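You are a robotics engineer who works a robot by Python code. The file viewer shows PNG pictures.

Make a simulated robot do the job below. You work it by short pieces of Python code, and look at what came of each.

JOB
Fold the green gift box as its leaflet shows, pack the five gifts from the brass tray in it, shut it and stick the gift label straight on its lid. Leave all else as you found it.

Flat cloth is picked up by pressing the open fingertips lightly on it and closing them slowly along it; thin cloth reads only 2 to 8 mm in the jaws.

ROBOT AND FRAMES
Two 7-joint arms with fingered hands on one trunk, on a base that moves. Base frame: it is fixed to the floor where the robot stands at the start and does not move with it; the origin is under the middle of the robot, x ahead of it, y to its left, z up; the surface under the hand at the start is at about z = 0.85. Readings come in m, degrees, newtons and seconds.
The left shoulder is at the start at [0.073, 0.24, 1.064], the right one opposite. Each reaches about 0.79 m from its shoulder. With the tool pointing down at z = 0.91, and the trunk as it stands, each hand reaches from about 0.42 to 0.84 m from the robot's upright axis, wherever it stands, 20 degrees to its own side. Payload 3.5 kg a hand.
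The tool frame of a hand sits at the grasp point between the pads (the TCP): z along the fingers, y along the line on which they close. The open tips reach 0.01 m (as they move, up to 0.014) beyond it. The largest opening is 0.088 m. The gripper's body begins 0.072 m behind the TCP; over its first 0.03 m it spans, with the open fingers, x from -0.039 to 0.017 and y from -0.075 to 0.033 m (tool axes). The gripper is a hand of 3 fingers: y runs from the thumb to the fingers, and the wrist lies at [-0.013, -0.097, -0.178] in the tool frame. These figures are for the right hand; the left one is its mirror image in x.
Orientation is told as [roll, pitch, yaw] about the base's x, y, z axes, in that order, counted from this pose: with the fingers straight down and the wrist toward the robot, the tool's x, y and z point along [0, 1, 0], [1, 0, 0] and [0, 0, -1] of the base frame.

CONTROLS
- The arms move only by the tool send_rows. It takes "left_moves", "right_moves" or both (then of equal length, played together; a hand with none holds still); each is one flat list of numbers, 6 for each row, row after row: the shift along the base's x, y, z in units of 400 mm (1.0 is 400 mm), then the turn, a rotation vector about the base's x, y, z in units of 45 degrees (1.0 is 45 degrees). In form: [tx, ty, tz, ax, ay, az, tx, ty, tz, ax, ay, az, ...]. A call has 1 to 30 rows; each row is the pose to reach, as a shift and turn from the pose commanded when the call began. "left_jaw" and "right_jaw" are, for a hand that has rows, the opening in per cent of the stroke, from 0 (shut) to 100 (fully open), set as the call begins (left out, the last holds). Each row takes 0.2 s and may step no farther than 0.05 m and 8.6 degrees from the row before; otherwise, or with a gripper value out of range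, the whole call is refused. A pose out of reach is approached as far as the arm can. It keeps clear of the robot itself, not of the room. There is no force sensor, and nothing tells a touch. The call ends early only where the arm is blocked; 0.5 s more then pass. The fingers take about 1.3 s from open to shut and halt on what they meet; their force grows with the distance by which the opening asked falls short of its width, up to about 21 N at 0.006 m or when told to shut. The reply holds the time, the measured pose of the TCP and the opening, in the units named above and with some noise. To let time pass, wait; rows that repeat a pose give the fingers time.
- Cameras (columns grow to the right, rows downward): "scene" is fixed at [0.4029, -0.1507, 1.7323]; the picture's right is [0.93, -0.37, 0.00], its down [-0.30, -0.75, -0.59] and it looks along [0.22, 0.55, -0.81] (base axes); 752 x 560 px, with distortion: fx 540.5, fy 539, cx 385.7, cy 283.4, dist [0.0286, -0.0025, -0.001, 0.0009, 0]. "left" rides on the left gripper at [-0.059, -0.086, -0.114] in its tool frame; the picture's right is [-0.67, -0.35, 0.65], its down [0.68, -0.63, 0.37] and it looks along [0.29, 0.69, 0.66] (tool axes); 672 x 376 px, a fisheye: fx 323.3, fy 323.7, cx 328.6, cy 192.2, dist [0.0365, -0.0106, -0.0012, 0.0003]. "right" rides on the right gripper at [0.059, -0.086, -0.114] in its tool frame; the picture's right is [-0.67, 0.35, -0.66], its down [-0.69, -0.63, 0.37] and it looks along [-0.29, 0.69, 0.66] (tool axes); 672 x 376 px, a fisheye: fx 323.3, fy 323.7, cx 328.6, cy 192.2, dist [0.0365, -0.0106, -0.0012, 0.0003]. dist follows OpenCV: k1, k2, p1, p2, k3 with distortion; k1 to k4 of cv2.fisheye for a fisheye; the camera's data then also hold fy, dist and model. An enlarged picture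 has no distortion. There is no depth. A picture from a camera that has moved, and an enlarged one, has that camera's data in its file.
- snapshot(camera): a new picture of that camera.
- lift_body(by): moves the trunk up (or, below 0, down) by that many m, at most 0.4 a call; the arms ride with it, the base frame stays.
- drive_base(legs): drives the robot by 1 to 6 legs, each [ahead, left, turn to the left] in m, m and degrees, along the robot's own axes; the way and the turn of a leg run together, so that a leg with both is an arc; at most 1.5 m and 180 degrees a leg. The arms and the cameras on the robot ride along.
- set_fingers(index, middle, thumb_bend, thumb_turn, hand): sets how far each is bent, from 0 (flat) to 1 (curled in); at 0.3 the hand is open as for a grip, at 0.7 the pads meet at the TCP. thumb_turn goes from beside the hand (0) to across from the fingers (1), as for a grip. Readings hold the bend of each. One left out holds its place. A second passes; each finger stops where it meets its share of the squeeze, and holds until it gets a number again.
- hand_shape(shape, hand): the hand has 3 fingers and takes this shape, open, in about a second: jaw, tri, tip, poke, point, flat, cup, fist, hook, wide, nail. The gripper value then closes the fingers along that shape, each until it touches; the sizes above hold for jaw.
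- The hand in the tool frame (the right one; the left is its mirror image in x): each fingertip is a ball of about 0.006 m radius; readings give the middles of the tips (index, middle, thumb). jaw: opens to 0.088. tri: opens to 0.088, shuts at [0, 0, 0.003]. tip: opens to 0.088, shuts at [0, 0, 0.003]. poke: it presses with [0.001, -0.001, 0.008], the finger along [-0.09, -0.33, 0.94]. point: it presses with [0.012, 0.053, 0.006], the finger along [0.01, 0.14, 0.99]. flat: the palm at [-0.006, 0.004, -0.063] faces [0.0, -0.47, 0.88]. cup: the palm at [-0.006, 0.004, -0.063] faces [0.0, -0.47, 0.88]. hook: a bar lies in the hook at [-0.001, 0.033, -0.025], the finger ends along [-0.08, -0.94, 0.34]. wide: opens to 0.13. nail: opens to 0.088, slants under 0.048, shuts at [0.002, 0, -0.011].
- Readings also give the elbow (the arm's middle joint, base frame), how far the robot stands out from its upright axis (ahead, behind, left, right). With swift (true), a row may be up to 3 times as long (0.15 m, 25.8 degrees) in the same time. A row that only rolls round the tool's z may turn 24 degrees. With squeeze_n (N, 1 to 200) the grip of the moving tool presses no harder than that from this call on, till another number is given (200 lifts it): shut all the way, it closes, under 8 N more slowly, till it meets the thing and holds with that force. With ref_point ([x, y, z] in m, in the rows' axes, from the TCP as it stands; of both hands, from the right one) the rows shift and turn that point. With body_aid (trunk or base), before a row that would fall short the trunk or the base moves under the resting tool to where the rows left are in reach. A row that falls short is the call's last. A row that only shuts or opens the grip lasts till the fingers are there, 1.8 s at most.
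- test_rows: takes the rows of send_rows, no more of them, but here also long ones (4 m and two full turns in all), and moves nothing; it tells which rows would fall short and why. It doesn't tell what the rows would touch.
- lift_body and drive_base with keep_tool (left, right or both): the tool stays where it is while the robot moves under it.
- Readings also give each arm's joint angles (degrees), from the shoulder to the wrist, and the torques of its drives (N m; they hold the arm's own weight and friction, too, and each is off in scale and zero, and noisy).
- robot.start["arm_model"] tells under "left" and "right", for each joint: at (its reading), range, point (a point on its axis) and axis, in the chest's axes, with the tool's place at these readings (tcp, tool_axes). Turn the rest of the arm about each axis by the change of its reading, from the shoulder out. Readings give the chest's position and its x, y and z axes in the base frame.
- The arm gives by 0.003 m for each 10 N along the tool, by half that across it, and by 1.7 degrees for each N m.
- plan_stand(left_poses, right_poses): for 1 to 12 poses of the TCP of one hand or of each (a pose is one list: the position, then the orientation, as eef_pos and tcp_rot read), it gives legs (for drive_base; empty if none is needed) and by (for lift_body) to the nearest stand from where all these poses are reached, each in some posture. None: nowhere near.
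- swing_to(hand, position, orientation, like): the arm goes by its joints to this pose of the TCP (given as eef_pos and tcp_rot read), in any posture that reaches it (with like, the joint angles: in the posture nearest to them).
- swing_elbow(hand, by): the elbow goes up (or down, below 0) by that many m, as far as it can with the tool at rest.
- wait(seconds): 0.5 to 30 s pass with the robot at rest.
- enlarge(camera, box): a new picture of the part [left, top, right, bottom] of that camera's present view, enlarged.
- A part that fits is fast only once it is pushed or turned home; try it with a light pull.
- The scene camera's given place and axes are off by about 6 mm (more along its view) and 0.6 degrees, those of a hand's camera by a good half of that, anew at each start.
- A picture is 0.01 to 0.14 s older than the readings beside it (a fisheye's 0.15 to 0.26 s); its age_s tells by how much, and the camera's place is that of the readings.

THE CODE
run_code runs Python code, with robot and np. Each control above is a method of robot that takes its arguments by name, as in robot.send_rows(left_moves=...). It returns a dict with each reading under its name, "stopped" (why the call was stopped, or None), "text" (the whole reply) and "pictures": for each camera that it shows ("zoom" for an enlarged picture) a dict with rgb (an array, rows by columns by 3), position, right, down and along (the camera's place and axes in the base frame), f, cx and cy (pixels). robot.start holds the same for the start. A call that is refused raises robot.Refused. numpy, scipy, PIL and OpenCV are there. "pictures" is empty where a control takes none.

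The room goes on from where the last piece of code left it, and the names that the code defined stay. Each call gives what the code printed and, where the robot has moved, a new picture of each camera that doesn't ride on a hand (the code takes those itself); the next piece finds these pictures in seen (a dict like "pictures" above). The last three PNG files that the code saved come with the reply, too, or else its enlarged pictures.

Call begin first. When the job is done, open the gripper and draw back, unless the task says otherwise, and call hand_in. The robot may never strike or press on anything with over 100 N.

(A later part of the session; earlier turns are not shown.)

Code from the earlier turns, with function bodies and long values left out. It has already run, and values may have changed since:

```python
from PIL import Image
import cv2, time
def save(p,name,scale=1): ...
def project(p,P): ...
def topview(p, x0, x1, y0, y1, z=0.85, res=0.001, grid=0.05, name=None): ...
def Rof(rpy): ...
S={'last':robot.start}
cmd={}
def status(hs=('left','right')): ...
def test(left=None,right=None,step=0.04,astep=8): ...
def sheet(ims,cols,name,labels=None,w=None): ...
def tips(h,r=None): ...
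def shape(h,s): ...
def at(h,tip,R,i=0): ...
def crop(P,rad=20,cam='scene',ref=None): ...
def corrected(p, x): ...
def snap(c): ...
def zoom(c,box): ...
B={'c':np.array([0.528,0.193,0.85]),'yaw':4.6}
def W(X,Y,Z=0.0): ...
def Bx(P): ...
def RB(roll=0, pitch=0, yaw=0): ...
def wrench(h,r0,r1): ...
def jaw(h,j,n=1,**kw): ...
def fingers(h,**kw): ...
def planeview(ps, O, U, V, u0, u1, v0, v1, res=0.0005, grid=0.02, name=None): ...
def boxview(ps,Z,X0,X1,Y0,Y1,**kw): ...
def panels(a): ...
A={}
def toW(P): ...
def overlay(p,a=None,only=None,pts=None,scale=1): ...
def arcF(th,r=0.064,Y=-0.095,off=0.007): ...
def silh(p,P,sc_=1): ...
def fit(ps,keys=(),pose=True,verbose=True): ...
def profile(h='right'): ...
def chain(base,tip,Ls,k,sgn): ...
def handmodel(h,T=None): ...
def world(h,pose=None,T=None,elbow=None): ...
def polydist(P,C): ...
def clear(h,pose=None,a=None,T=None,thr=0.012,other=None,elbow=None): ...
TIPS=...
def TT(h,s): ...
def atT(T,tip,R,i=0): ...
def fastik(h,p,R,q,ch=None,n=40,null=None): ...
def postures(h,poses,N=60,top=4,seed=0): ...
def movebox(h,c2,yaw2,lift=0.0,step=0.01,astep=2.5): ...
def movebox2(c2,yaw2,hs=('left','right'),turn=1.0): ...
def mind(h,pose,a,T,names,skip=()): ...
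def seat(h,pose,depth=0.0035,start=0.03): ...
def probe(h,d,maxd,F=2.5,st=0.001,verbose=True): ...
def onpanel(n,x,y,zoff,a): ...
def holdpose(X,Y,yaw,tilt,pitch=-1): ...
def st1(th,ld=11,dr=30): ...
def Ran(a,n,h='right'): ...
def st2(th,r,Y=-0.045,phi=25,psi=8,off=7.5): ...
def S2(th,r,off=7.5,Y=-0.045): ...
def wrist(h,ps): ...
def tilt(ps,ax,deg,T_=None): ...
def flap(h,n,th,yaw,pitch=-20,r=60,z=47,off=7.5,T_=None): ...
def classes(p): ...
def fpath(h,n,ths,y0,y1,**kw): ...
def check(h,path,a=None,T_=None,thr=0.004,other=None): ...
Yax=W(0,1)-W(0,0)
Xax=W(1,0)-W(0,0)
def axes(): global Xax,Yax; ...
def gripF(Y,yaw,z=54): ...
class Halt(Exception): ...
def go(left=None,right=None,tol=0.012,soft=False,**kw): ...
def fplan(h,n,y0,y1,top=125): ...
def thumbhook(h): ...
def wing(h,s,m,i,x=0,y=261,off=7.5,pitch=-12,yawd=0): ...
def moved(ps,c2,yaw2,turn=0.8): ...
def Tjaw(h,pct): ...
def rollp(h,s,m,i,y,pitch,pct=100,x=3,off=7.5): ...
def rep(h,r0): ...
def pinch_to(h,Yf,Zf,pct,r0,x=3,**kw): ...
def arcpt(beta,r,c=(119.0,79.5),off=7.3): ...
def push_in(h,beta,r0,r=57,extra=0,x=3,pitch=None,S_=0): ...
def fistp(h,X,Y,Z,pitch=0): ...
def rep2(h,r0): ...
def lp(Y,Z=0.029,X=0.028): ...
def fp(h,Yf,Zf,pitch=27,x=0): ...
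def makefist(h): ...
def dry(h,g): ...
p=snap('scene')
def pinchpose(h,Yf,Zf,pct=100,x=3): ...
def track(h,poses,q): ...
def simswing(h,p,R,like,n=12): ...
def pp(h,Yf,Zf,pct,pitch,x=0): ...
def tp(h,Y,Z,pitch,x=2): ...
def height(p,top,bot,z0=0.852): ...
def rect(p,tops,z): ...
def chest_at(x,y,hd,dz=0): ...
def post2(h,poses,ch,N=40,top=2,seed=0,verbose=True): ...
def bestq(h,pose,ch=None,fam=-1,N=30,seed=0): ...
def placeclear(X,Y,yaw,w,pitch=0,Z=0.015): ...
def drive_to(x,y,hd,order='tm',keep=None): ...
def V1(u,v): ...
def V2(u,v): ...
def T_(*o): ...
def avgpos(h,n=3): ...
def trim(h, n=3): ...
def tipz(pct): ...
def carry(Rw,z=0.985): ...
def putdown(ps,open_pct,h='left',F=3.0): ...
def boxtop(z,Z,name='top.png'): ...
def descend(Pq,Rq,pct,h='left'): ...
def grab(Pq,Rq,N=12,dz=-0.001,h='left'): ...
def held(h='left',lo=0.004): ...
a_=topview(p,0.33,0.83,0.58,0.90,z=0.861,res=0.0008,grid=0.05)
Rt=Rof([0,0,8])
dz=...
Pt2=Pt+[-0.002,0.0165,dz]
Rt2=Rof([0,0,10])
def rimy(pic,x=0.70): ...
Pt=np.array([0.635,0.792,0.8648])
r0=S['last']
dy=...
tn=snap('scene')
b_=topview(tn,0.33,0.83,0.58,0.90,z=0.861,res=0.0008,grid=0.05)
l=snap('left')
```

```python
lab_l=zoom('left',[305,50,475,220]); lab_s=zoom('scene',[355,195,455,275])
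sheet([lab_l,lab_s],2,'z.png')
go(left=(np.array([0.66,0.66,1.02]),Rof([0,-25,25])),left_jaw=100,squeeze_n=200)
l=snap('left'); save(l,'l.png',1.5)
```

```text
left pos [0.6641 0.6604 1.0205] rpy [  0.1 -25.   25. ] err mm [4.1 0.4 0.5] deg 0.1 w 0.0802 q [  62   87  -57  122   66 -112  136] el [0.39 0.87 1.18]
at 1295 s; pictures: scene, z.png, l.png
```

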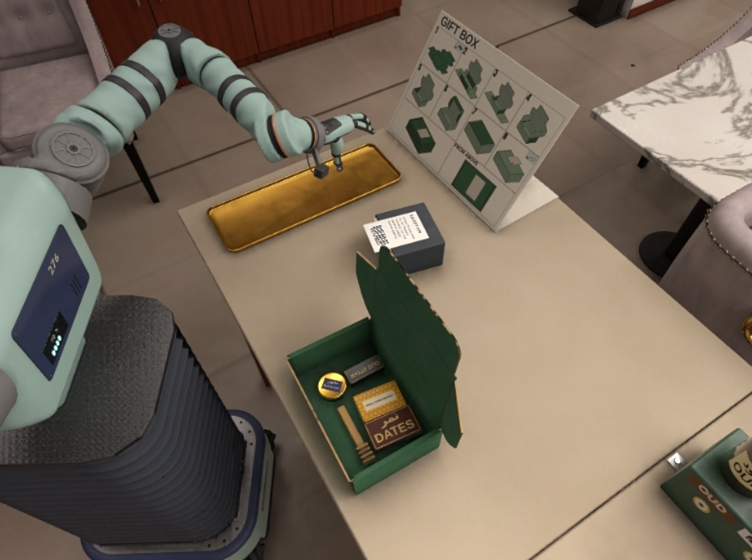

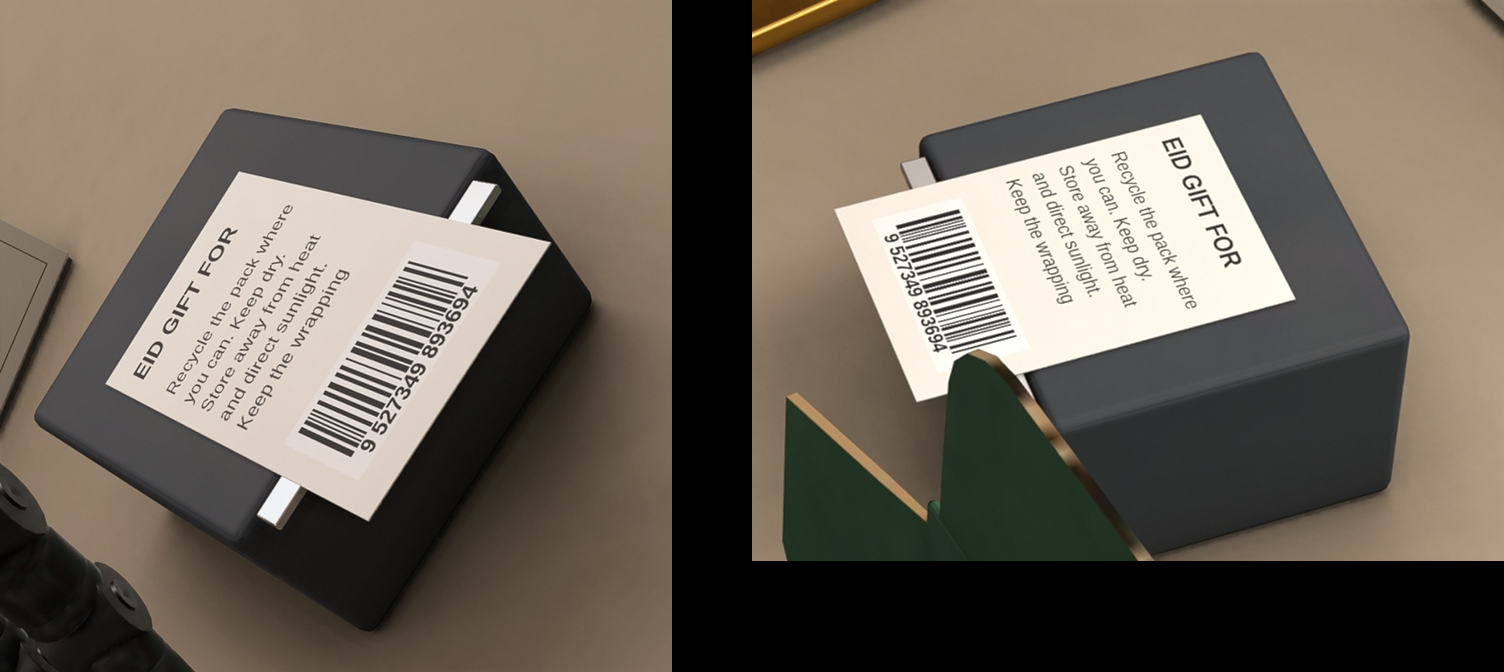

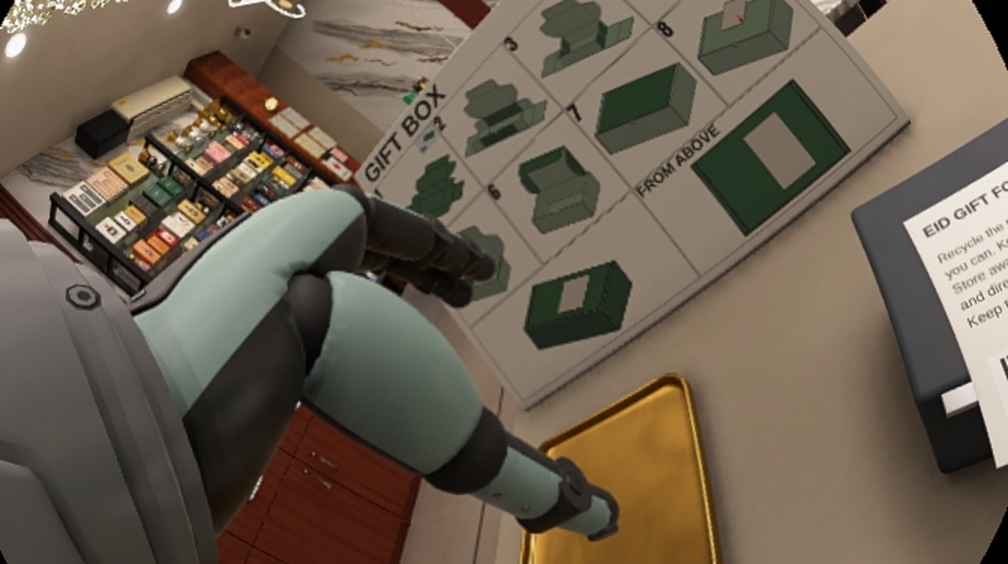

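```python
LABEL=np.array([T_((lab_s,a[0]-752,a[1]),(lab_l,*b)) for a,b in (((834,209),(370,521)),((1201,114),(105,384)),((1296,299),(239,171)),((917,402),(551,241)))])
print('len',np.linalg.norm(LABEL[1]-LABEL[0]),np.linalg.norm(LABEL[2]-LABEL[3]),'wid',np.linalg.norm(LABEL[3]-LABEL[0]),np.linalg.norm(LABEL[2]-LABEL[1]))
print('dir',np.degrees(np.arctan2(*(LABEL[1]+LABEL[2]-LABEL[0]-LABEL[3])[[1,0]])))
print('bar'); T_((lab_s,901-752,163),(lab_l,277,527)); T_((lab_s,924-752,157),(lab_l,257,515))
print('disp'); T_((lab_s,1258-752,52),(lab_l,35,415)); T_((lab_s,1409-752,330),(lab_l,228,108)); T_((lab_s,918-752,138),(lab_l,240,540))
ims=[zoom('left',[330,85,415,165]),zoom('left',[385,30,475,112]),zoom('left',[450,0,540,60]),zoom('left',[450,45,575,165]),zoom('left',[340,160,430,240])]
ims=[Image.fromarray(i['rgb']).rotate(-42,expand=False) for i in ims]
sheet(ims,3,'z.png',w=600)
```

```text
[0.6321 0.544  0.9245] [1.1 1.1]
[0.7466 0.5389 0.9239] [1. 1.]
[0.7426 0.4628 0.9243] [1. 1.]
[0.6286 0.468  0.9248] [0.8 0.8]
len 0.11463428904088878 0.11415845565276911 wid 0.07609542570016689 0.07622833697760041
dir -2.5707515265797367
bar
[0.6572 0.5548 0.9229] [1.1 1.1]
[0.6644 0.5543 0.9233] [0.9 0.9]
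disp
[0.7735 0.5572 0.9218] [1.2 1.2]
[0.7678 0.4411 0.9223] [1.7 1.7]
[0.6655 0.5621 0.9231] [1. 1.]
at 1298 s; pictures: z.png
```

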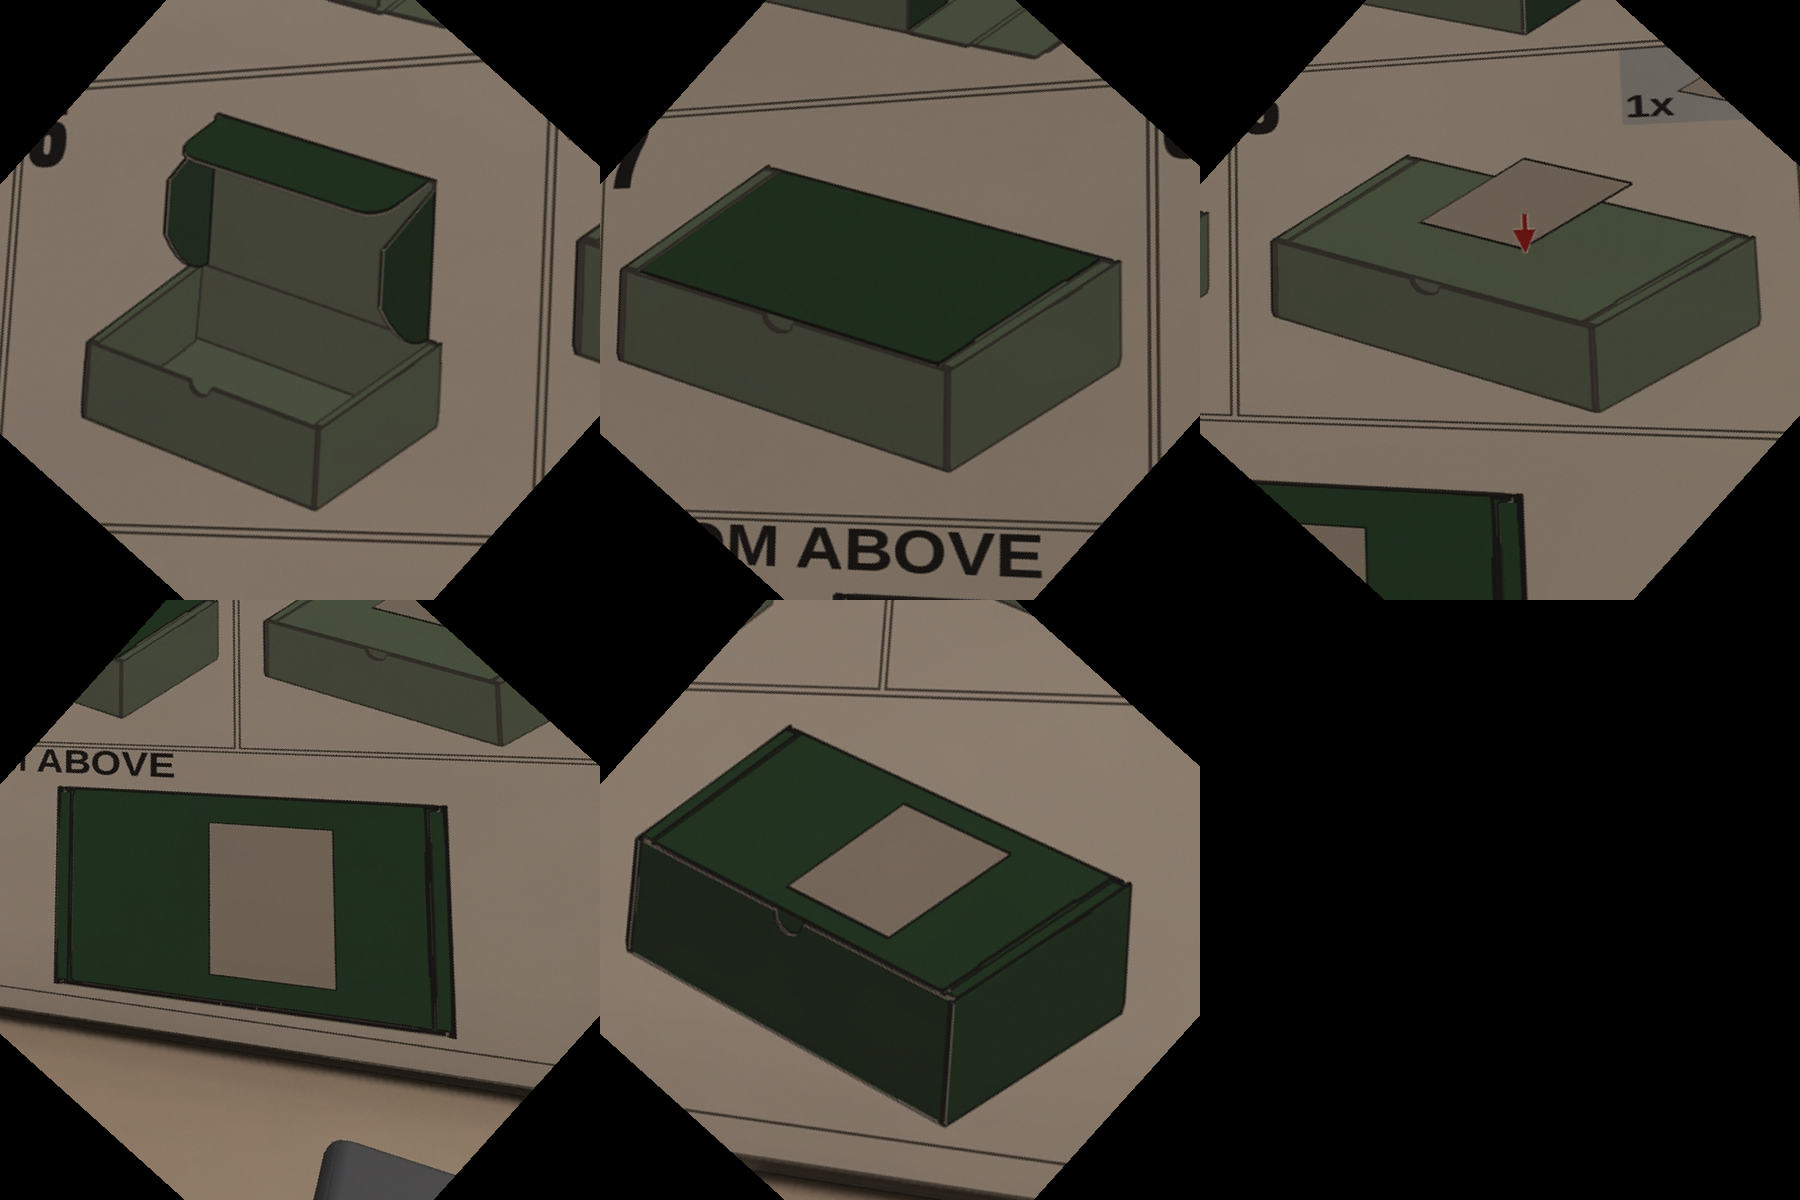

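```python
Hm=cv2.getPerspectiveTransform(np.float32([(58,787),(447,806),(456,1038),(54,982)]),np.float32([(80,122.5),(80,-122.5),(-80,-122.5),(-80,122.5)]))
Q=cv2.perspectiveTransform(np.float32([[(209,823),(333,830),(336,990),(209,974)]]),Hm)[0]; print(np.round(Q,1),Q.mean(0))
print(TIPS)
```

```text
[[ 57.5  17.7]
 [ 58.  -58.4]
 [-57.9 -58.2]
 [-58.   17.9]] [ -0.1065 -20.2681]
{'point': array([[ 0.0119,  0.0527, -0.0002],
       [-0.0077, -0.0059, -0.0477],
       [ 0.0152,  0.0253, -0.023 ]]), 'poke': array([[ 0.0025,  0.0004,  0.0021],
       [-0.0085, -0.0027, -0.0402],
       [ 0.0048, -0.003 , -0.034 ]]), 'jaw': array([[ 0.0046,  0.0491,  0.0023],
       [-0.0088,  0.0496,  0.0026],
       [-0.0004, -0.0495,  0.001 ]]), 'nail': array([[ 0.0017,  0.0256, -0.0116],
       [-0.0072, -0.003 , -0.0409],
       [ 0.0008, -0.0275, -0.0117]]), 'shut': array([[ 0.005,  0.006,  0.003],
       [-0.009,  0.006,  0.003],
       [ 0.   , -0.007,  0.003]]), 'thook': array([[ 0.0091,  0.0807, -0.021 ],
       [-0.0088,  0.0889, -0.015 ],
       [-0.0002, -0.0266, -0.0102]]), 'thookc': array([[ 0.0048, -0.004 , -0.0493],
       [-0.0084, -0.0059, -0.0482],
       [ 0.0003, -0.0267, -0.011 ]]), 'paw': array([[ 0.0057,  0.0335,  0.0025],
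       [-0.0091,  0.0334,  0.0031],
       [ 0.0348,  0.0477, -0.0391]])}
at 1298 s; pictures: none, as the robot has not moved
```

```python
go(left=(np.array([0.54,0.60,1.05]),Rof([0,-10,-45])),left_jaw=0,quiet=True)
z=zoom('scene',[240,200,620,560]); fit([z],keys=('Lid','DL','DR','Tuck')); axes()
for h,yw in (('right',88),('left',-88)):
    for tl in (-8,8):
        hp_=holdpose(-0.059,-0.032,yw,tl,pitch=-1.5); print(h,tl,np.round(Bx(wrist(h,hp_))*1000),np.round(Bx(hp_[0]+Tjaw(h,100)@hp_[1].T)*1000).tolist(),[x for x in clear(h,hp_,None,Tjaw(h,100),thr=0.012).split() if not x.startswith(('base','table'))])
def dustpose(h,th,yaw,pitch,r=52,s=82,gap=0.0,lid=None,T=None):
    n='DL' if h=='left' else 'DR'; sg=1 if h=='left' else -1; a=dict(A); a[n]=th
    if lid is not None: a['Lid']=lid
    T=Tjaw(h,0) if T is None else T; Rr=RB(0,pitch,-sg*yaw)
    P=onpanel(n,153+s,sg*(110+r),-1.4,a); nrm=(P-onpanel(n,153+s,sg*(110+r),0,a))/0.0014
    k=np.argmin((T@Rr.T)@nrm)
    return (P+nrm*(0.006+gap)-Rr@T[k],Rr),a
for th,yw,pt in ((0,100,-35),(20,100,-35),(45,95,-40),(70,90,-45),(90,85,-45),(110,75,-45),(125,70,-45)):
    ps_,a=dustpose('left',th,yw,pt); print(th,np.round(Bx(ps_[0])*1000),clear('left',ps_,a,Tjaw('left',0),thr=0.008))
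```

```text
box [0.5015 0.2035 0.85  ] yaw 7.7 {'F': 85.5, 'B': 88.0, 'Lid': -2.5, 'DR': 22.0, 'BR': 90.0, 'FR': 90.0, 'BL': 90.0, 'FL': 90.0, 'SL': 90.0, 'ML': 90.0, 'IL': 90.0, 'SR': 90.0, 'MR': 90.0, 'IR': 90.0, 'DL': -2.5, 'Tuck': 1.0}
right -8 [ -25. -135.  182.] [[-62.0, 18.0, 9.0], [-49.0, 18.0, 8.0], [-61.0, -82.0, 8.0]] ['F/idx3:9', 'F/th3:11', 'F/idx2:11']
right 8 [ -75. -133.  186.] [[-61.0, 18.0, 8.0], [-48.0, 18.0, 10.0], [-61.0, -82.0, 8.0]] ['F/th1:-5', 'F/palm:-2', 'F/idx1:-1', 'F/th2:3', 'F/idx2:4', 'F/th3:7', 'F/idx3:8']
left -8 [-25.  71. 182.] [[-62.0, -82.0, 9.0], [-49.0, -82.0, 8.0], [-61.0, 18.0, 8.0]] ['F/idx3:9', 'F/th3:11', 'F/idx2:11']
left 8 [-75.  69. 186.] [[-61.0, -82.0, 8.0], [-48.0, -82.0, 10.0], [-61.0, 18.0, 8.0]] ['F/th1:-5', 'F/palm:-2', 'F/idx1:-1', 'F/th2:3', 'F/idx2:4', 'F/th3:7', 'F/idx3:8']
0 [100. 168. 156.] DL/idx1:-6 DL/idx2:-6 DL/idx3:-3 DL/th3:7
20 [ 82. 167. 158.] DL/idx1:-5 DL/idx2:-5 DL/idx3:-3
45 [ 61. 158. 159.] DL/idx2:-3 DL/idx3:-3 DL/idx1:-2 DL/mid2:6 DL/mid3:6
70 [ 45. 141. 159.] DL/idx2:-1 DL/idx3:-1 DL/idx1:3 DL/mid2:4 DL/mid3:4
90 [ 39. 124. 160.] DL/idx2:-1 DL/idx3:-1 DL/mid2:1 DL/mid3:1 DL/idx1:5 DL/mid1:6
110 [ 26. 103. 160.] DL/mid2:0 DL/mid3:0 DL/idx2:1 DL/idx3:1 DL/mid1:6
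125 [ 30.  89. 159.] DL/mid2:0 DL/mid3:0 DL/idx3:4 DL/idx2:4 DL/mid1:7
at 1303 s; pictures: scene, 1398_zoom.png
```

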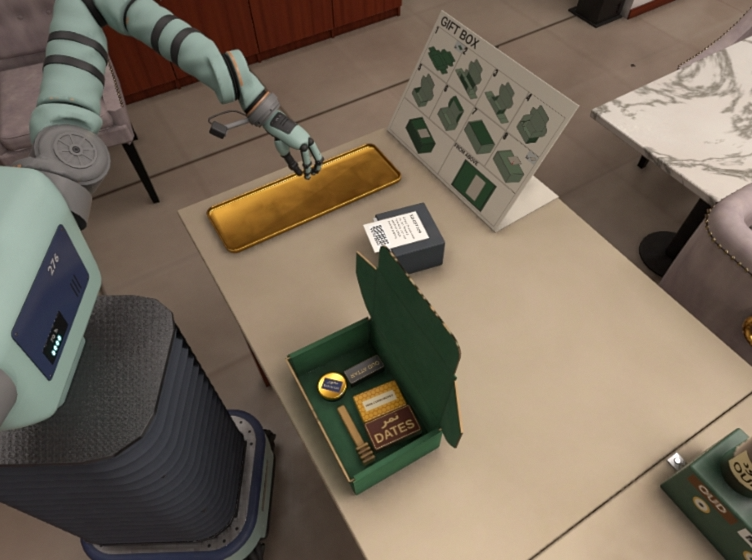

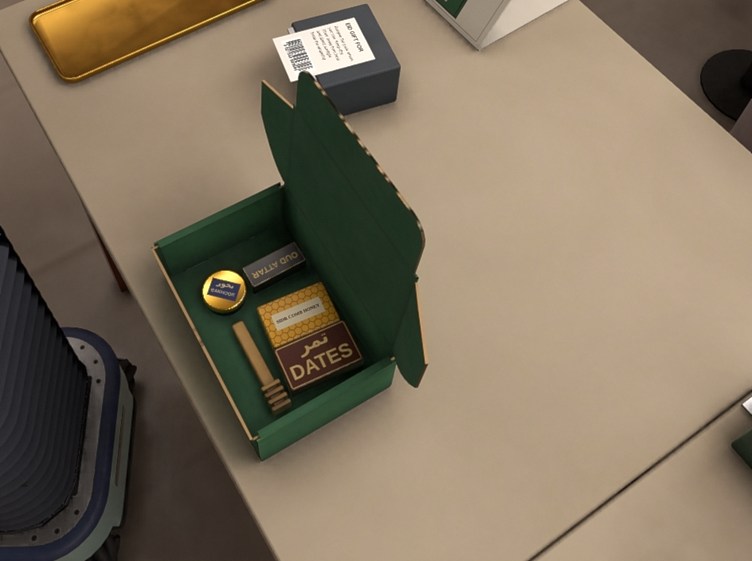

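```python
def dustseq(h,pt=-45): return [dustpose(h,th,yw,pt,r=56,s=68)[0] for th,yw in ((0,90),(45,90),(90,85),(125,72))]
for st in ((0.03,0.14,7.7),(0.07,0.145,7.7),(-0.01,0.135,7.7)):
    ch=chest_at(*st); print(st)
    for pt in (-45,-30):
        o=post2('left',dustseq('left',pt),ch,N=24,verbose=False)
        for fam in (-1,1):
            oo=[x for x in o if np.sign(x[1][0][5])==fam]
            if oo: print('  pt',pt,'margin %d'%oo[0][0],[np.round(q).astype(int).tolist() for q in (oo[0][1][0],oo[0][1][-1])])
    print('  holder',bestq('right',holdpose(-0.062,-0.032,88,-8,pitch=-1.5),ch,N=16))
```

```text
(0.03, 0.14, 7.7)
  pt -45 margin 32 [[90, 56, -109, 57, -128, -91, -90], [91, 71, -104, 106, -123, -35, -135]]
  pt -45 margin 34 [[69, 55, -62, 57, -39, 88, 57], [56, 67, -57, 106, -24, 27, 84]]
  pt -30 margin 16 [[57, 38, -12, 62, 143, -108, -35], [40, 38, -13, 106, 109, -77, -11]]
  pt -30 margin 33 [[64, 51, -40, 63, -74, 91, 75], [51, 59, -38, 107, -85, 47, 132]]
  holder (34, array([  93,   49, -102,  103,  130,  -33,  -29]))
(0.07, 0.145, 7.7)
  pt -45 margin 24 [[91, 65, -109, 73, -133, -82, -97], [86, 77, -99, 116, -123, -29, -142]]
  pt -45 margin 25 [[48, 48, -23, 72, -71, 91, 74], [30, 50, -21, 114, -83, 46, 121]]
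  pt -30 margin 20 [[49, 41, -11, 77, 143, -104, -31], [35, 39, -12, 116, 107, -76, -6]]
  pt -30 margin 23 [[54, 53, -29, 77, -81, 90, 84], [41, 55, -26, 116, -99, 54, 138]]
  holder (28, array([  96,   50, -107,  112,  119,  -25,  -20]))
(-0.01, 0.135, 7.7)
  pt -45 margin 19 [[85, 43, -100, 30, -128, -105, -75], [89, 67, -100, 96, -131, -38, -123]]
  pt -45 margin 20 [[83, 44, -95, 31, -19, 105, 40], [79, 67, -86, 96, 14, 33, 51]]
  pt -30 margin 20 [[95, 47, -115, 42, -136, -93, -79], [106, 64, -116, 97, -141, -31, -109]]
  pt -30 margin 31 [[89, 49, -96, 42, -28, 92, 52], [91, 67, -94, 97, -9, 27, 83]]
  holder (24, array([  91,   46, -100,   93,  140,  -40,  -37]))
at 1303 s; pictures: none, as the robot has not moved
```

```python
go(left=(np.array([0.52,0.63,1.06]),Rof([0,-15,-60])),quiet=True)
drive_to(0.029,0.453,-4)
drive_to(0.04,0.14,7.7,order='mt')
status()
hp=holdpose(-0.062,-0.030,88,-8,pitch=-1.5); up=(hp[0]+[0,0,0.12],hp[1])
mid=(W(-0.08,-0.22,0.17),RB(0,0,60))
check('right',[mid,up,(hp[0]+[0,0,0.008],hp[1])],T_=Tjaw('right',100),other=world('left'))
print(test(right=[mid,up,hp]))
```

```text
base [0.0279, 0.4493, -3.5] None
base [0.0398, 0.1307, 7.8] None
left pos [0.3885 0.5255 1.0613] rpy [  0.1 -15.1 -31.7] err mm [0. 0. 0.] deg 0.0 w 0.0 q [ 76 125 -75 128 149 -33 -33] el [-0.    0.65  1.27]
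right pos [ 0.5071 -0.2632  1.0793] rpy [ 0.1  0.2 19. ] err mm [0. 0. 0.] deg 0.0 w 0.0824 q [ 80 124 -73 115 127 -56  14] el [ 0.14 -0.37  1.27]
check clear
every row is in reach
right fingertips at the last pose, as now bent (base frame): [[0.433, 0.212, 0.86], [0.447, 0.215, 0.858], [0.448, 0.115, 0.859]]
at 1308 s; pictures: scene
```

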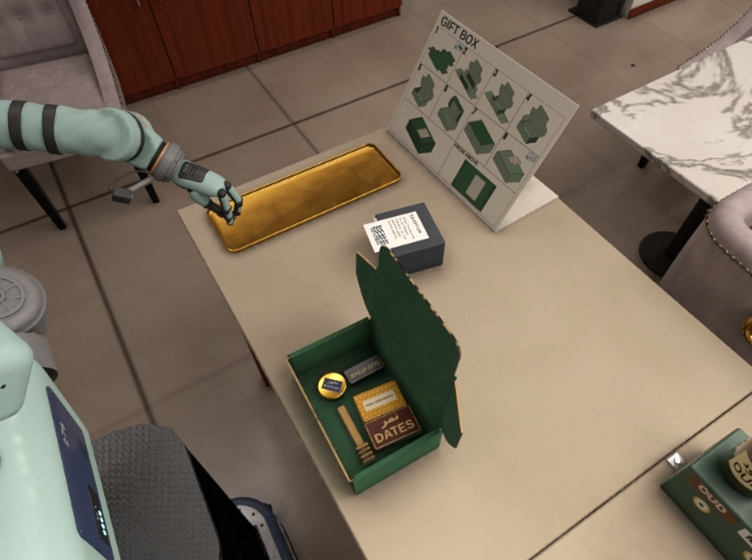

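```python
def seat2(h,hp,depth=0.008):
    go(**{h:(hp[0]+[0,0,0.035],hp[1])},step=0.02,quiet=True); print('trim',trim(h,2))
    go(**{h:(hp[0]+[0,0,0.008],hp[1])},step=0.01,quiet=True); r=S['last']
    go(**{h:(hp[0]-[0,0,depth],hp[1])},step=0.005,quiet=True); print(np.round(wrench(h,r,S['last']),1),np.round(Bx(tips(h))*1000).tolist())
go(right=[mid,up],right_jaw=100,squeeze_n=200)
seat2('right',hp)
def dustc(h,th,yaw,pitch,r=56,s=66,gap=0.0,lid=None):
    n='DL' if h=='left' else 'DR'; sg=1 if h=='left' else -1
    (p_,Rr),a=dustpose(h,th,yaw,pitch,r=r,s=s,lid=lid); nrm=onpanel(n,220,sg*150,-1,a)-onpanel(n,220,sg*150,0,a); nrm/=np.linalg.norm(nrm)
    poly=toW(panels(a)[n]); p_=p_+nrm*0.02
    for k in range(4):
        C,Rd,N=world(h,(p_,Rr),Tjaw(h,0)); d=(polydist(poly,C)-Rd-0.0014).min(); p_=p_-nrm*d
    return (p_+nrm*gap,Rr),a
s0,a=dustc('left',-2.5,88,-32,gap=0.010)
pre=(s0[0]+Yax*0.06+[0,0,0.01],s0[1])
print(np.round(Bx(s0[0])*1000))
ok=check('left',[pre,s0],T_=Tjaw('left',0),thr=0.006,other=world('right'))
print(test(left=[pre,s0]+[dustc('left',th,yw,-32)[0] for th,yw in ((45,88),(90,85),(125,72))]))
save(zoom('scene',[240,200,620,560]),'z.png')
```

```text
right pos [0.4427 0.1662 0.9827] rpy [ 8.1 -1.1 95.7] err mm [-1.4  0.7  2.2] deg 0.4 w 0.0824 q [ 88  56 -73 112 126 -60  -1] el [ 0.42 -0.21  1.17]
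trim [ 1.2 -0.4  1.1]
[ 1.2  0.2 19.5] [[-67.0, 19.0, 11.0], [-52.0, 21.0, 10.0], [-65.0, -80.0, 8.0]]
[120. 172. 139.]
check clear
every row is in reach
left fingertips at the last pose, as now bent (base frame): [[0.508, 0.294, 0.994], [0.523, 0.3, 0.994], [0.514, 0.297, 0.996]]
at 1317 s; pictures: scene, z.png
```

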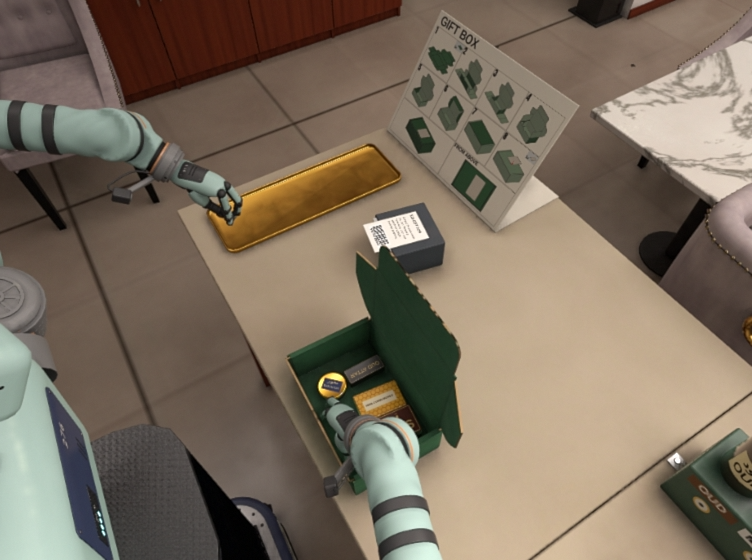

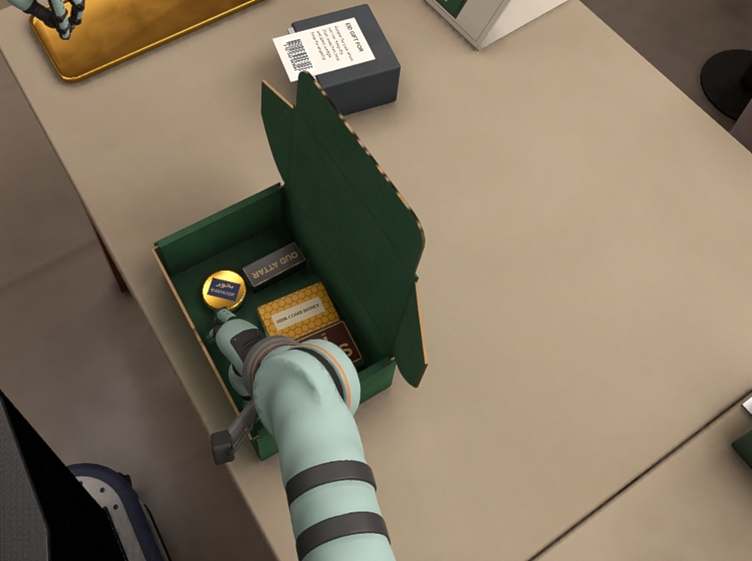

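```python
go(left=[pre,s0],step=0.025); print(trim('left',2)); r0=S['last']
def look(keys,box=[240,200,620,560],pose=False):
    z=zoom('scene',box); fit([z],keys=keys,pose=pose,verbose=False); print({k:round(float(A[k]),1) for k in keys},np.round(B['c'][:2],4),round(B['yaw'],1)); return z
ims=[]
for th in (12,28):
    ps_,a=dustc('left',th,88,-32); go(left=ps_,step=0.006,quiet=True); print(th,np.round(wrench('left',r0,S['last']),1),end=' ')
    A['DL']=th; z=look(('Lid','DL')); ims.append(np.array(overlay(z,only=['Lid','DL','Tuck','DR'])))
sheet(ims,2,'z.png')
```

```text
left pos [0.5989 0.3893 0.9857] rpy [ -0.3 -32.  -80.3] err mm [ 1.3 -0.3 -3. ] deg 0.3 w 0.0 q [  60   42  -22   57  149 -101  -43] el [0.29 0.55 1.04]
[ 1.3 -0.4 -3. ]
12 [ 0.9 -0.4 -0.3] {'Lid': 1.0, 'DL': 4.0} [0.5015 0.2035] 7.7
28 [ 1.6 -0.6 -0.9] {'Lid': 6.0, 'DL': 16.0} [0.5015 0.2035] 7.7
at 1326 s; pictures: scene, z.png
```

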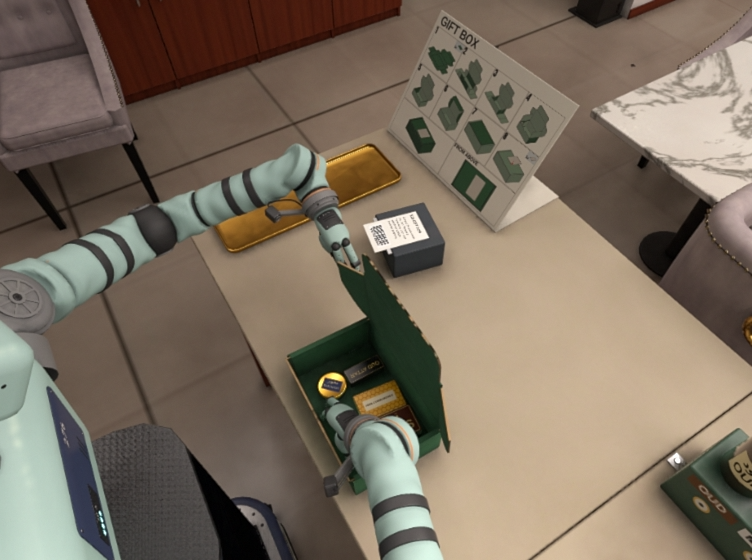

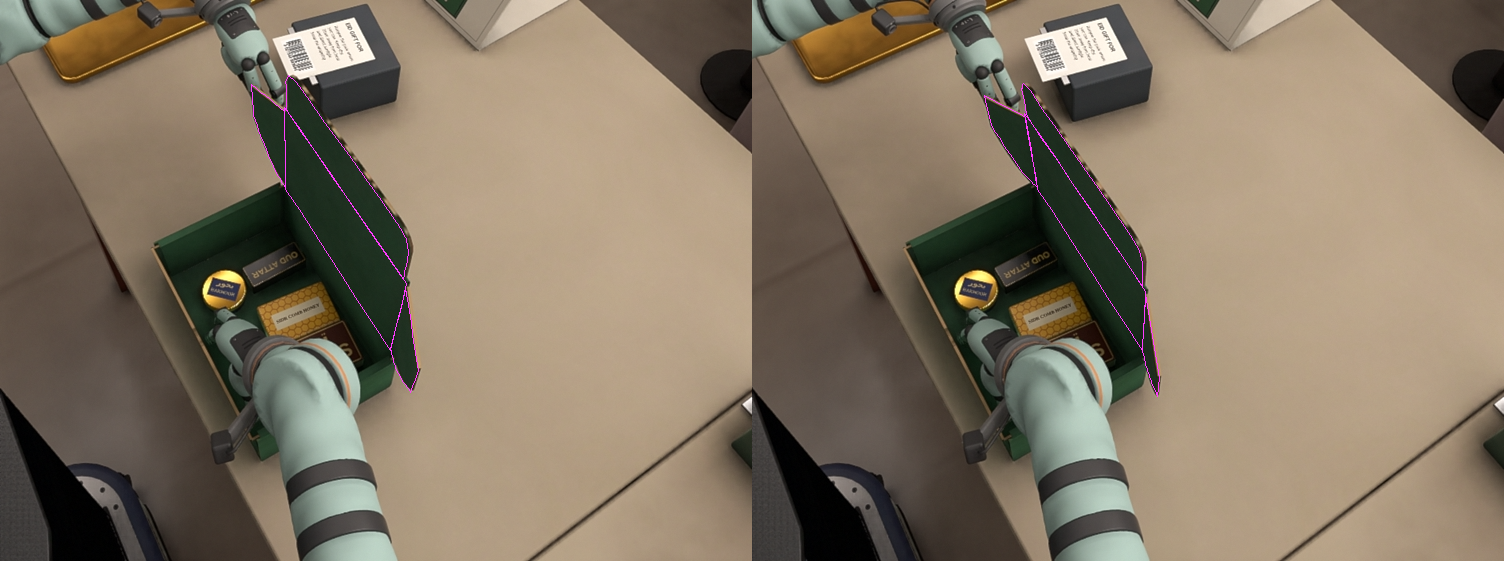

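```python
ims=[]
for k in range(7):
    th=A['DL']+18; ps_,a=dustc('left',th,np.interp(th,[45,125],[88,72]),-32); go(left=ps_,step=0.006,quiet=True); print(round(th),np.round(wrench('left',r0,S['last']),1),end=' ')
    A['DL']=th-4; z=look(('Lid','DL'))
    if k%2==1: ims.append(np.array(overlay(z,only=['Lid','DL','Tuck','DR'])))
    if A['DL']>72 or A['Lid']>28: break
ims.append(np.array(overlay(z,only=['Lid','DL','Tuck','DR'])))
sheet(ims[-2:],2,'z.png')
```

```text
34 [ 1.3 -0.5 -0.2] {'Lid': 9.5, 'DL': 24.5} [0.5015 0.2035] 7.7
42 [ 1.9 -0.6  0.1] {'Lid': 12.5, 'DL': 33.0} [0.5015 0.2035] 7.7
51 [ 2.5 -1.2  0.2] {'Lid': 13.0, 'DL': 42.0} [0.5015 0.2035] 7.7
60 [ 1.6 -0.1  1.1] {'Lid': 13.0, 'DL': 51.5} [0.5015 0.2035] 7.7
70 [ 1.9 -0.6  0.4] {'Lid': 12.0, 'DL': 60.0} [0.5015 0.2035] 7.7
78 [ 1.6 -0.4  0.2] {'Lid': 11.0, 'DL': 68.0} [0.5015 0.2035] 7.7
86 [ 0.6 -0.1  0.5] {'Lid': 9.5, 'DL': 76.0} [0.5015 0.2035] 7.7
at 1336 s; pictures: scene, z.png
```

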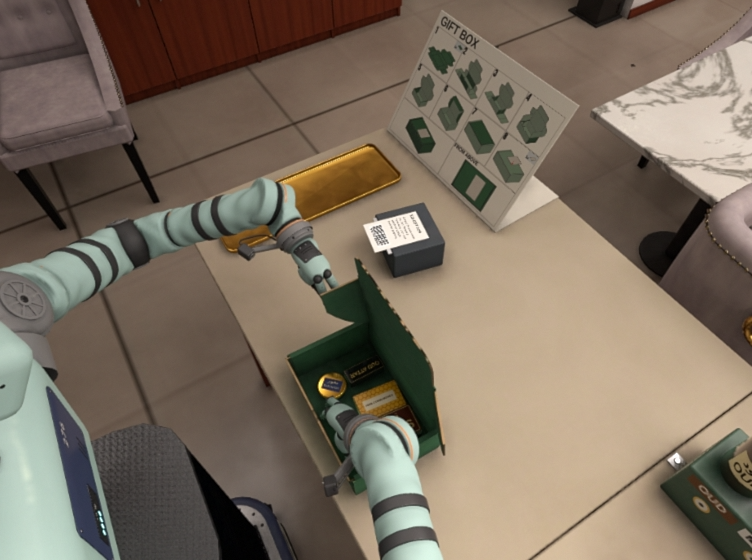

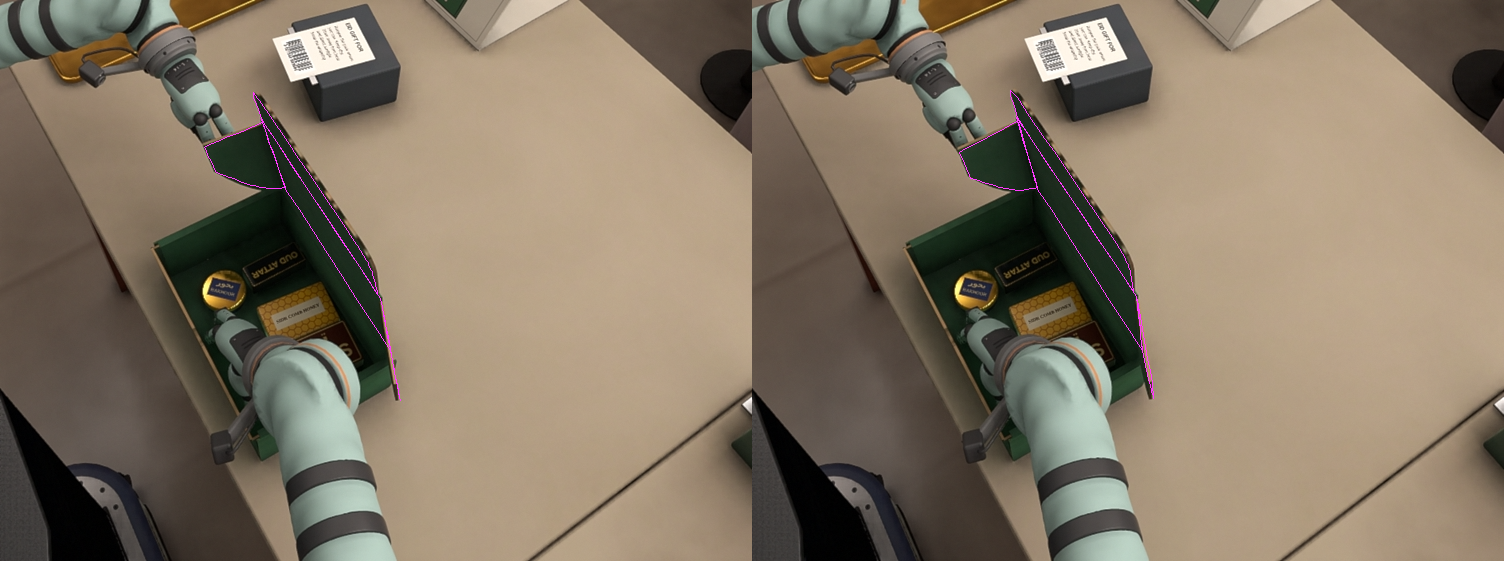

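```python
ims=[]
for th,lid in ((98,7),(110,4),(122,2)):
    A['Lid']=lid; ps_,a=dustc('left',th,np.interp(th,[45,125],[88,72]),-32); go(left=ps_,step=0.006,quiet=True); print(round(th),np.round(wrench('left',r0,S['last']),1),end=' ')
    A['DL']=th-9; z=look(('Lid','DL'))
z=zoom('scene',[300,230,460,350]); ims.append(np.array(overlay(z,only=['Lid','DL'])))
back=[dustc('left',th,80,-32)[0] for th in (100,80)]; back.append((back[-1][0]+Yax*0.03,back[-1][1]))
go(left=back,step=0.008,quiet=True); A['DL']=80; z=look(('Lid','DL'))
z=zoom('scene',[300,230,460,350]); ims.append(np.array(overlay(z,only=['Lid','DL'])))
sheet(ims,2,'z.png')
```

```text
98 [-0.  -0.4 -1. ] {'Lid': 6.5, 'DL': 89.5} [0.5015 0.2035] 7.7
110 [0.1 0.8 0.7] {'Lid': 8.0, 'DL': 107.0} [0.5015 0.2035] 7.7
122 [-1.2  0.4  0.5] {'Lid': 4.5, 'DL': 119.0} [0.5015 0.2035] 7.7
{'Lid': 3.0, 'DL': 83.5} [0.5015 0.2035] 7.7
at 1347 s; pictures: scene, z.png
```

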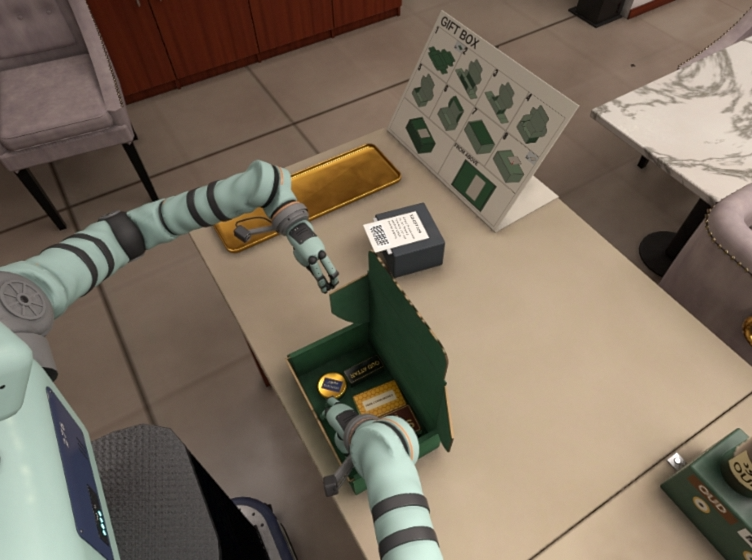

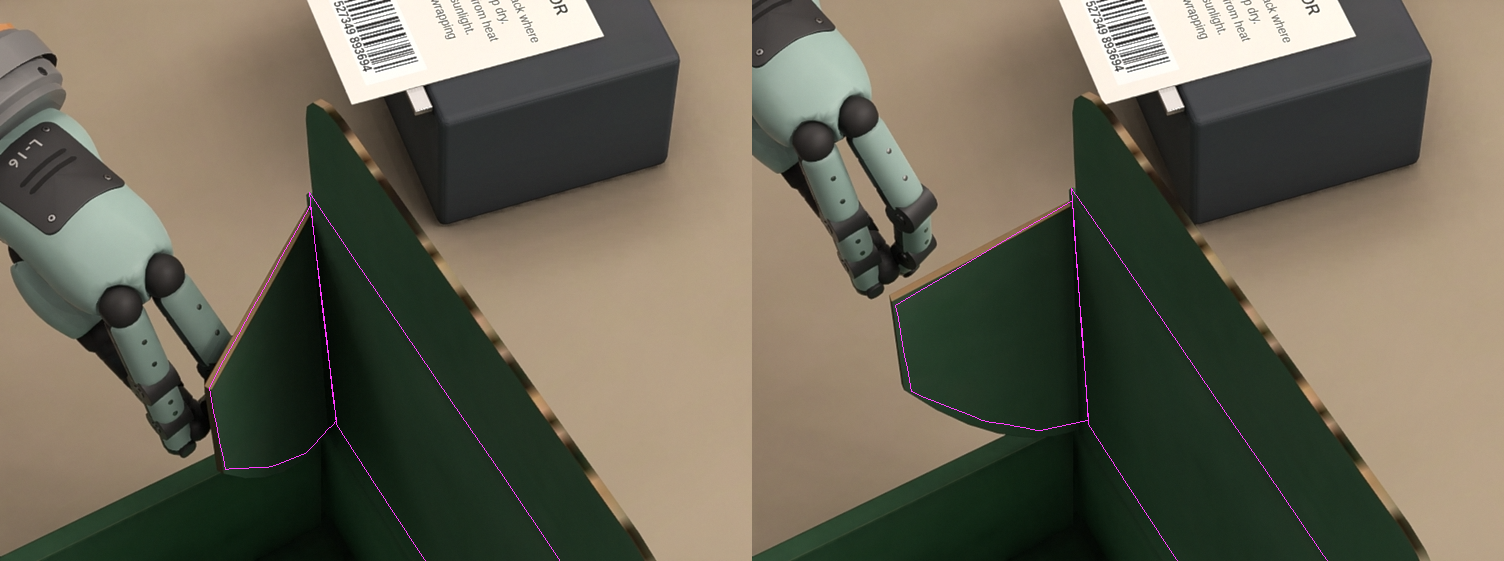

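```python
ims=[]
A['Lid']=2
go(left=[dustc('left',th,np.interp(th,[45,125],[88,72]),-32)[0] for th in (80,100,115,122,131)],step=0.008,quiet=True); A['DL']=127; z=look(('Lid','DL'))
z=zoom('scene',[300,230,460,350]); ims.append(np.array(overlay(z,only=['Lid','DL'])))
back=[dustc('left',th,80,-32)[0] for th in (105,85)]; back.append((back[-1][0]+Yax*0.05,back[-1][1]))
go(left=back,step=0.008,quiet=True); A['DL']=88; z=look(('Lid','DL'))
z=zoom('scene',[300,230,460,350]); ims.append(np.array(overlay(z,only=['Lid','DL'])))
sheet(ims,2,'z.png')
```

```text
{'Lid': 2.5, 'DL': 130.0} [0.5015 0.2035] 7.7
{'Lid': 3.0, 'DL': 91.5} [0.5015 0.2035] 7.7
at 1357 s; pictures: scene, z.png
```

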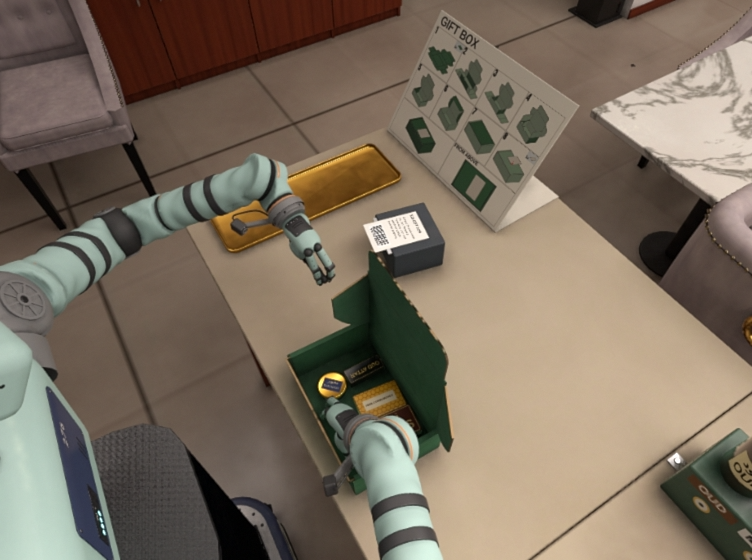

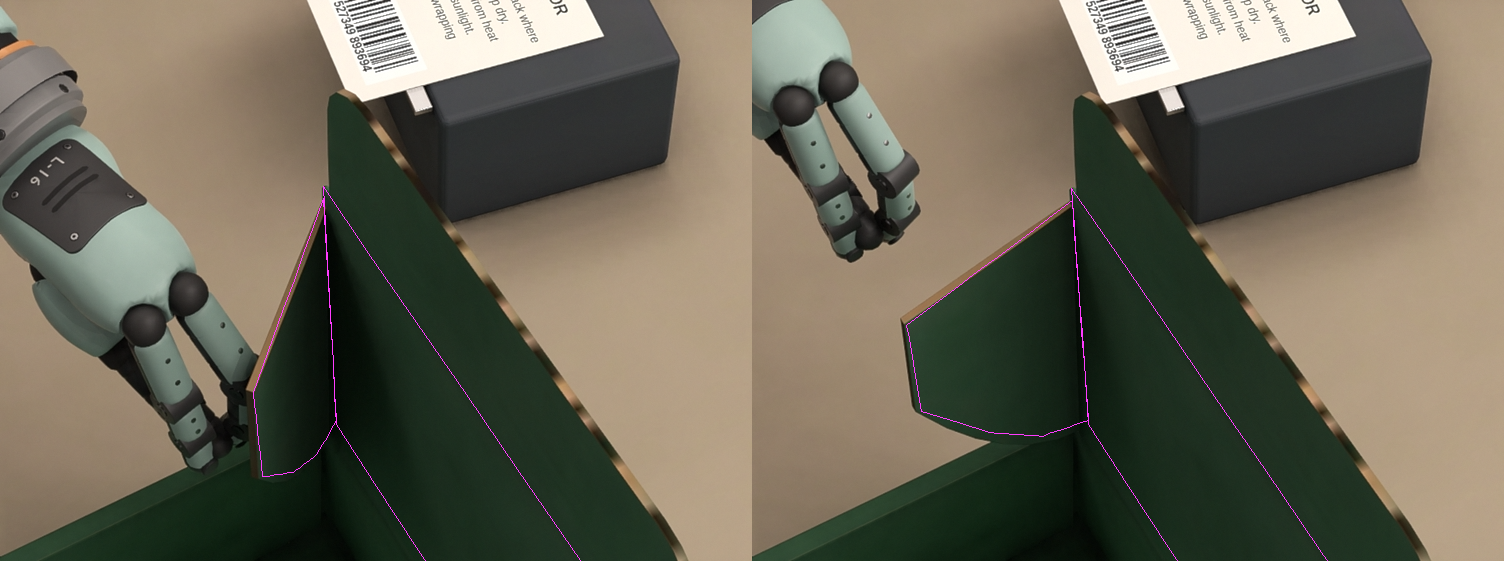

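```python
A['DL']=91
go(left=(cmd['left'][0]+Yax*0.03-Xax*0.10+[0,0,0.02],RB(0,-15,-75)),quiet=True)
go(right=(hp[0]+[0,0,0.02],hp[1]),step=0.01,quiet=True); go(right=[up,mid],quiet=True)
jaw('right',0,n=1)
z=look(('Lid','DR','DL'),pose=True); axes()
for X,Y,yw,tl in ((-0.061,-0.005,-84,-4),(-0.061,-0.005,-88,-2),(-0.060,-0.005,-80,-5)):
    hl=holdpose(X,Y,yw,tl,pitch=-1.5); print(np.round(Bx(hl[0]+Tjaw('left',100)@hl[1].T)*1000).tolist(),[x for x in clear('left',hl,None,Tjaw('left',100),thr=0.02).split() if not x.startswith(('base','table'))])
boxtop(zoom('scene',[270,310,470,500]),0.018); save(np.array(overlay(z,only=['Lid','DL','Tuck','DR','F'])),'z.png')
```

```text
{'Lid': 3.0, 'DR': 25.0, 'DL': 91.5} [0.5015 0.2035] 7.7
[[-61.0, -55.0, 9.0], [-47.0, -54.0, 8.0], [-66.0, 45.0, 8.0]] ['F/th3:5', 'F/th1:5', 'F/th2:6', 'F/idx3:11', 'F/palm:11', 'F/idx2:12', 'F/idx1:12', 'DL/wrist:15']
[[-64.0, -55.0, 9.0], [-50.0, -55.0, 9.0], [-63.0, 45.0, 8.0]] ['F/th1:5', 'F/idx3:8', 'F/idx1:8', 'F/idx2:8', 'F/palm:8', 'F/th2:9', 'F/th3:9', 'DL/wrist:14']
[[-56.0, -55.0, 9.0], [-43.0, -53.0, 8.0], [-69.0, 44.0, 8.0]] ['F/th3:3', 'F/th2:3', 'F/th1:4', 'F/palm:14', 'F/idx3:15', 'F/idx1:16', 'F/idx2:17', 'DL/wrist:18']
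at 1370 s; pictures: scene, top.png, z.png
```

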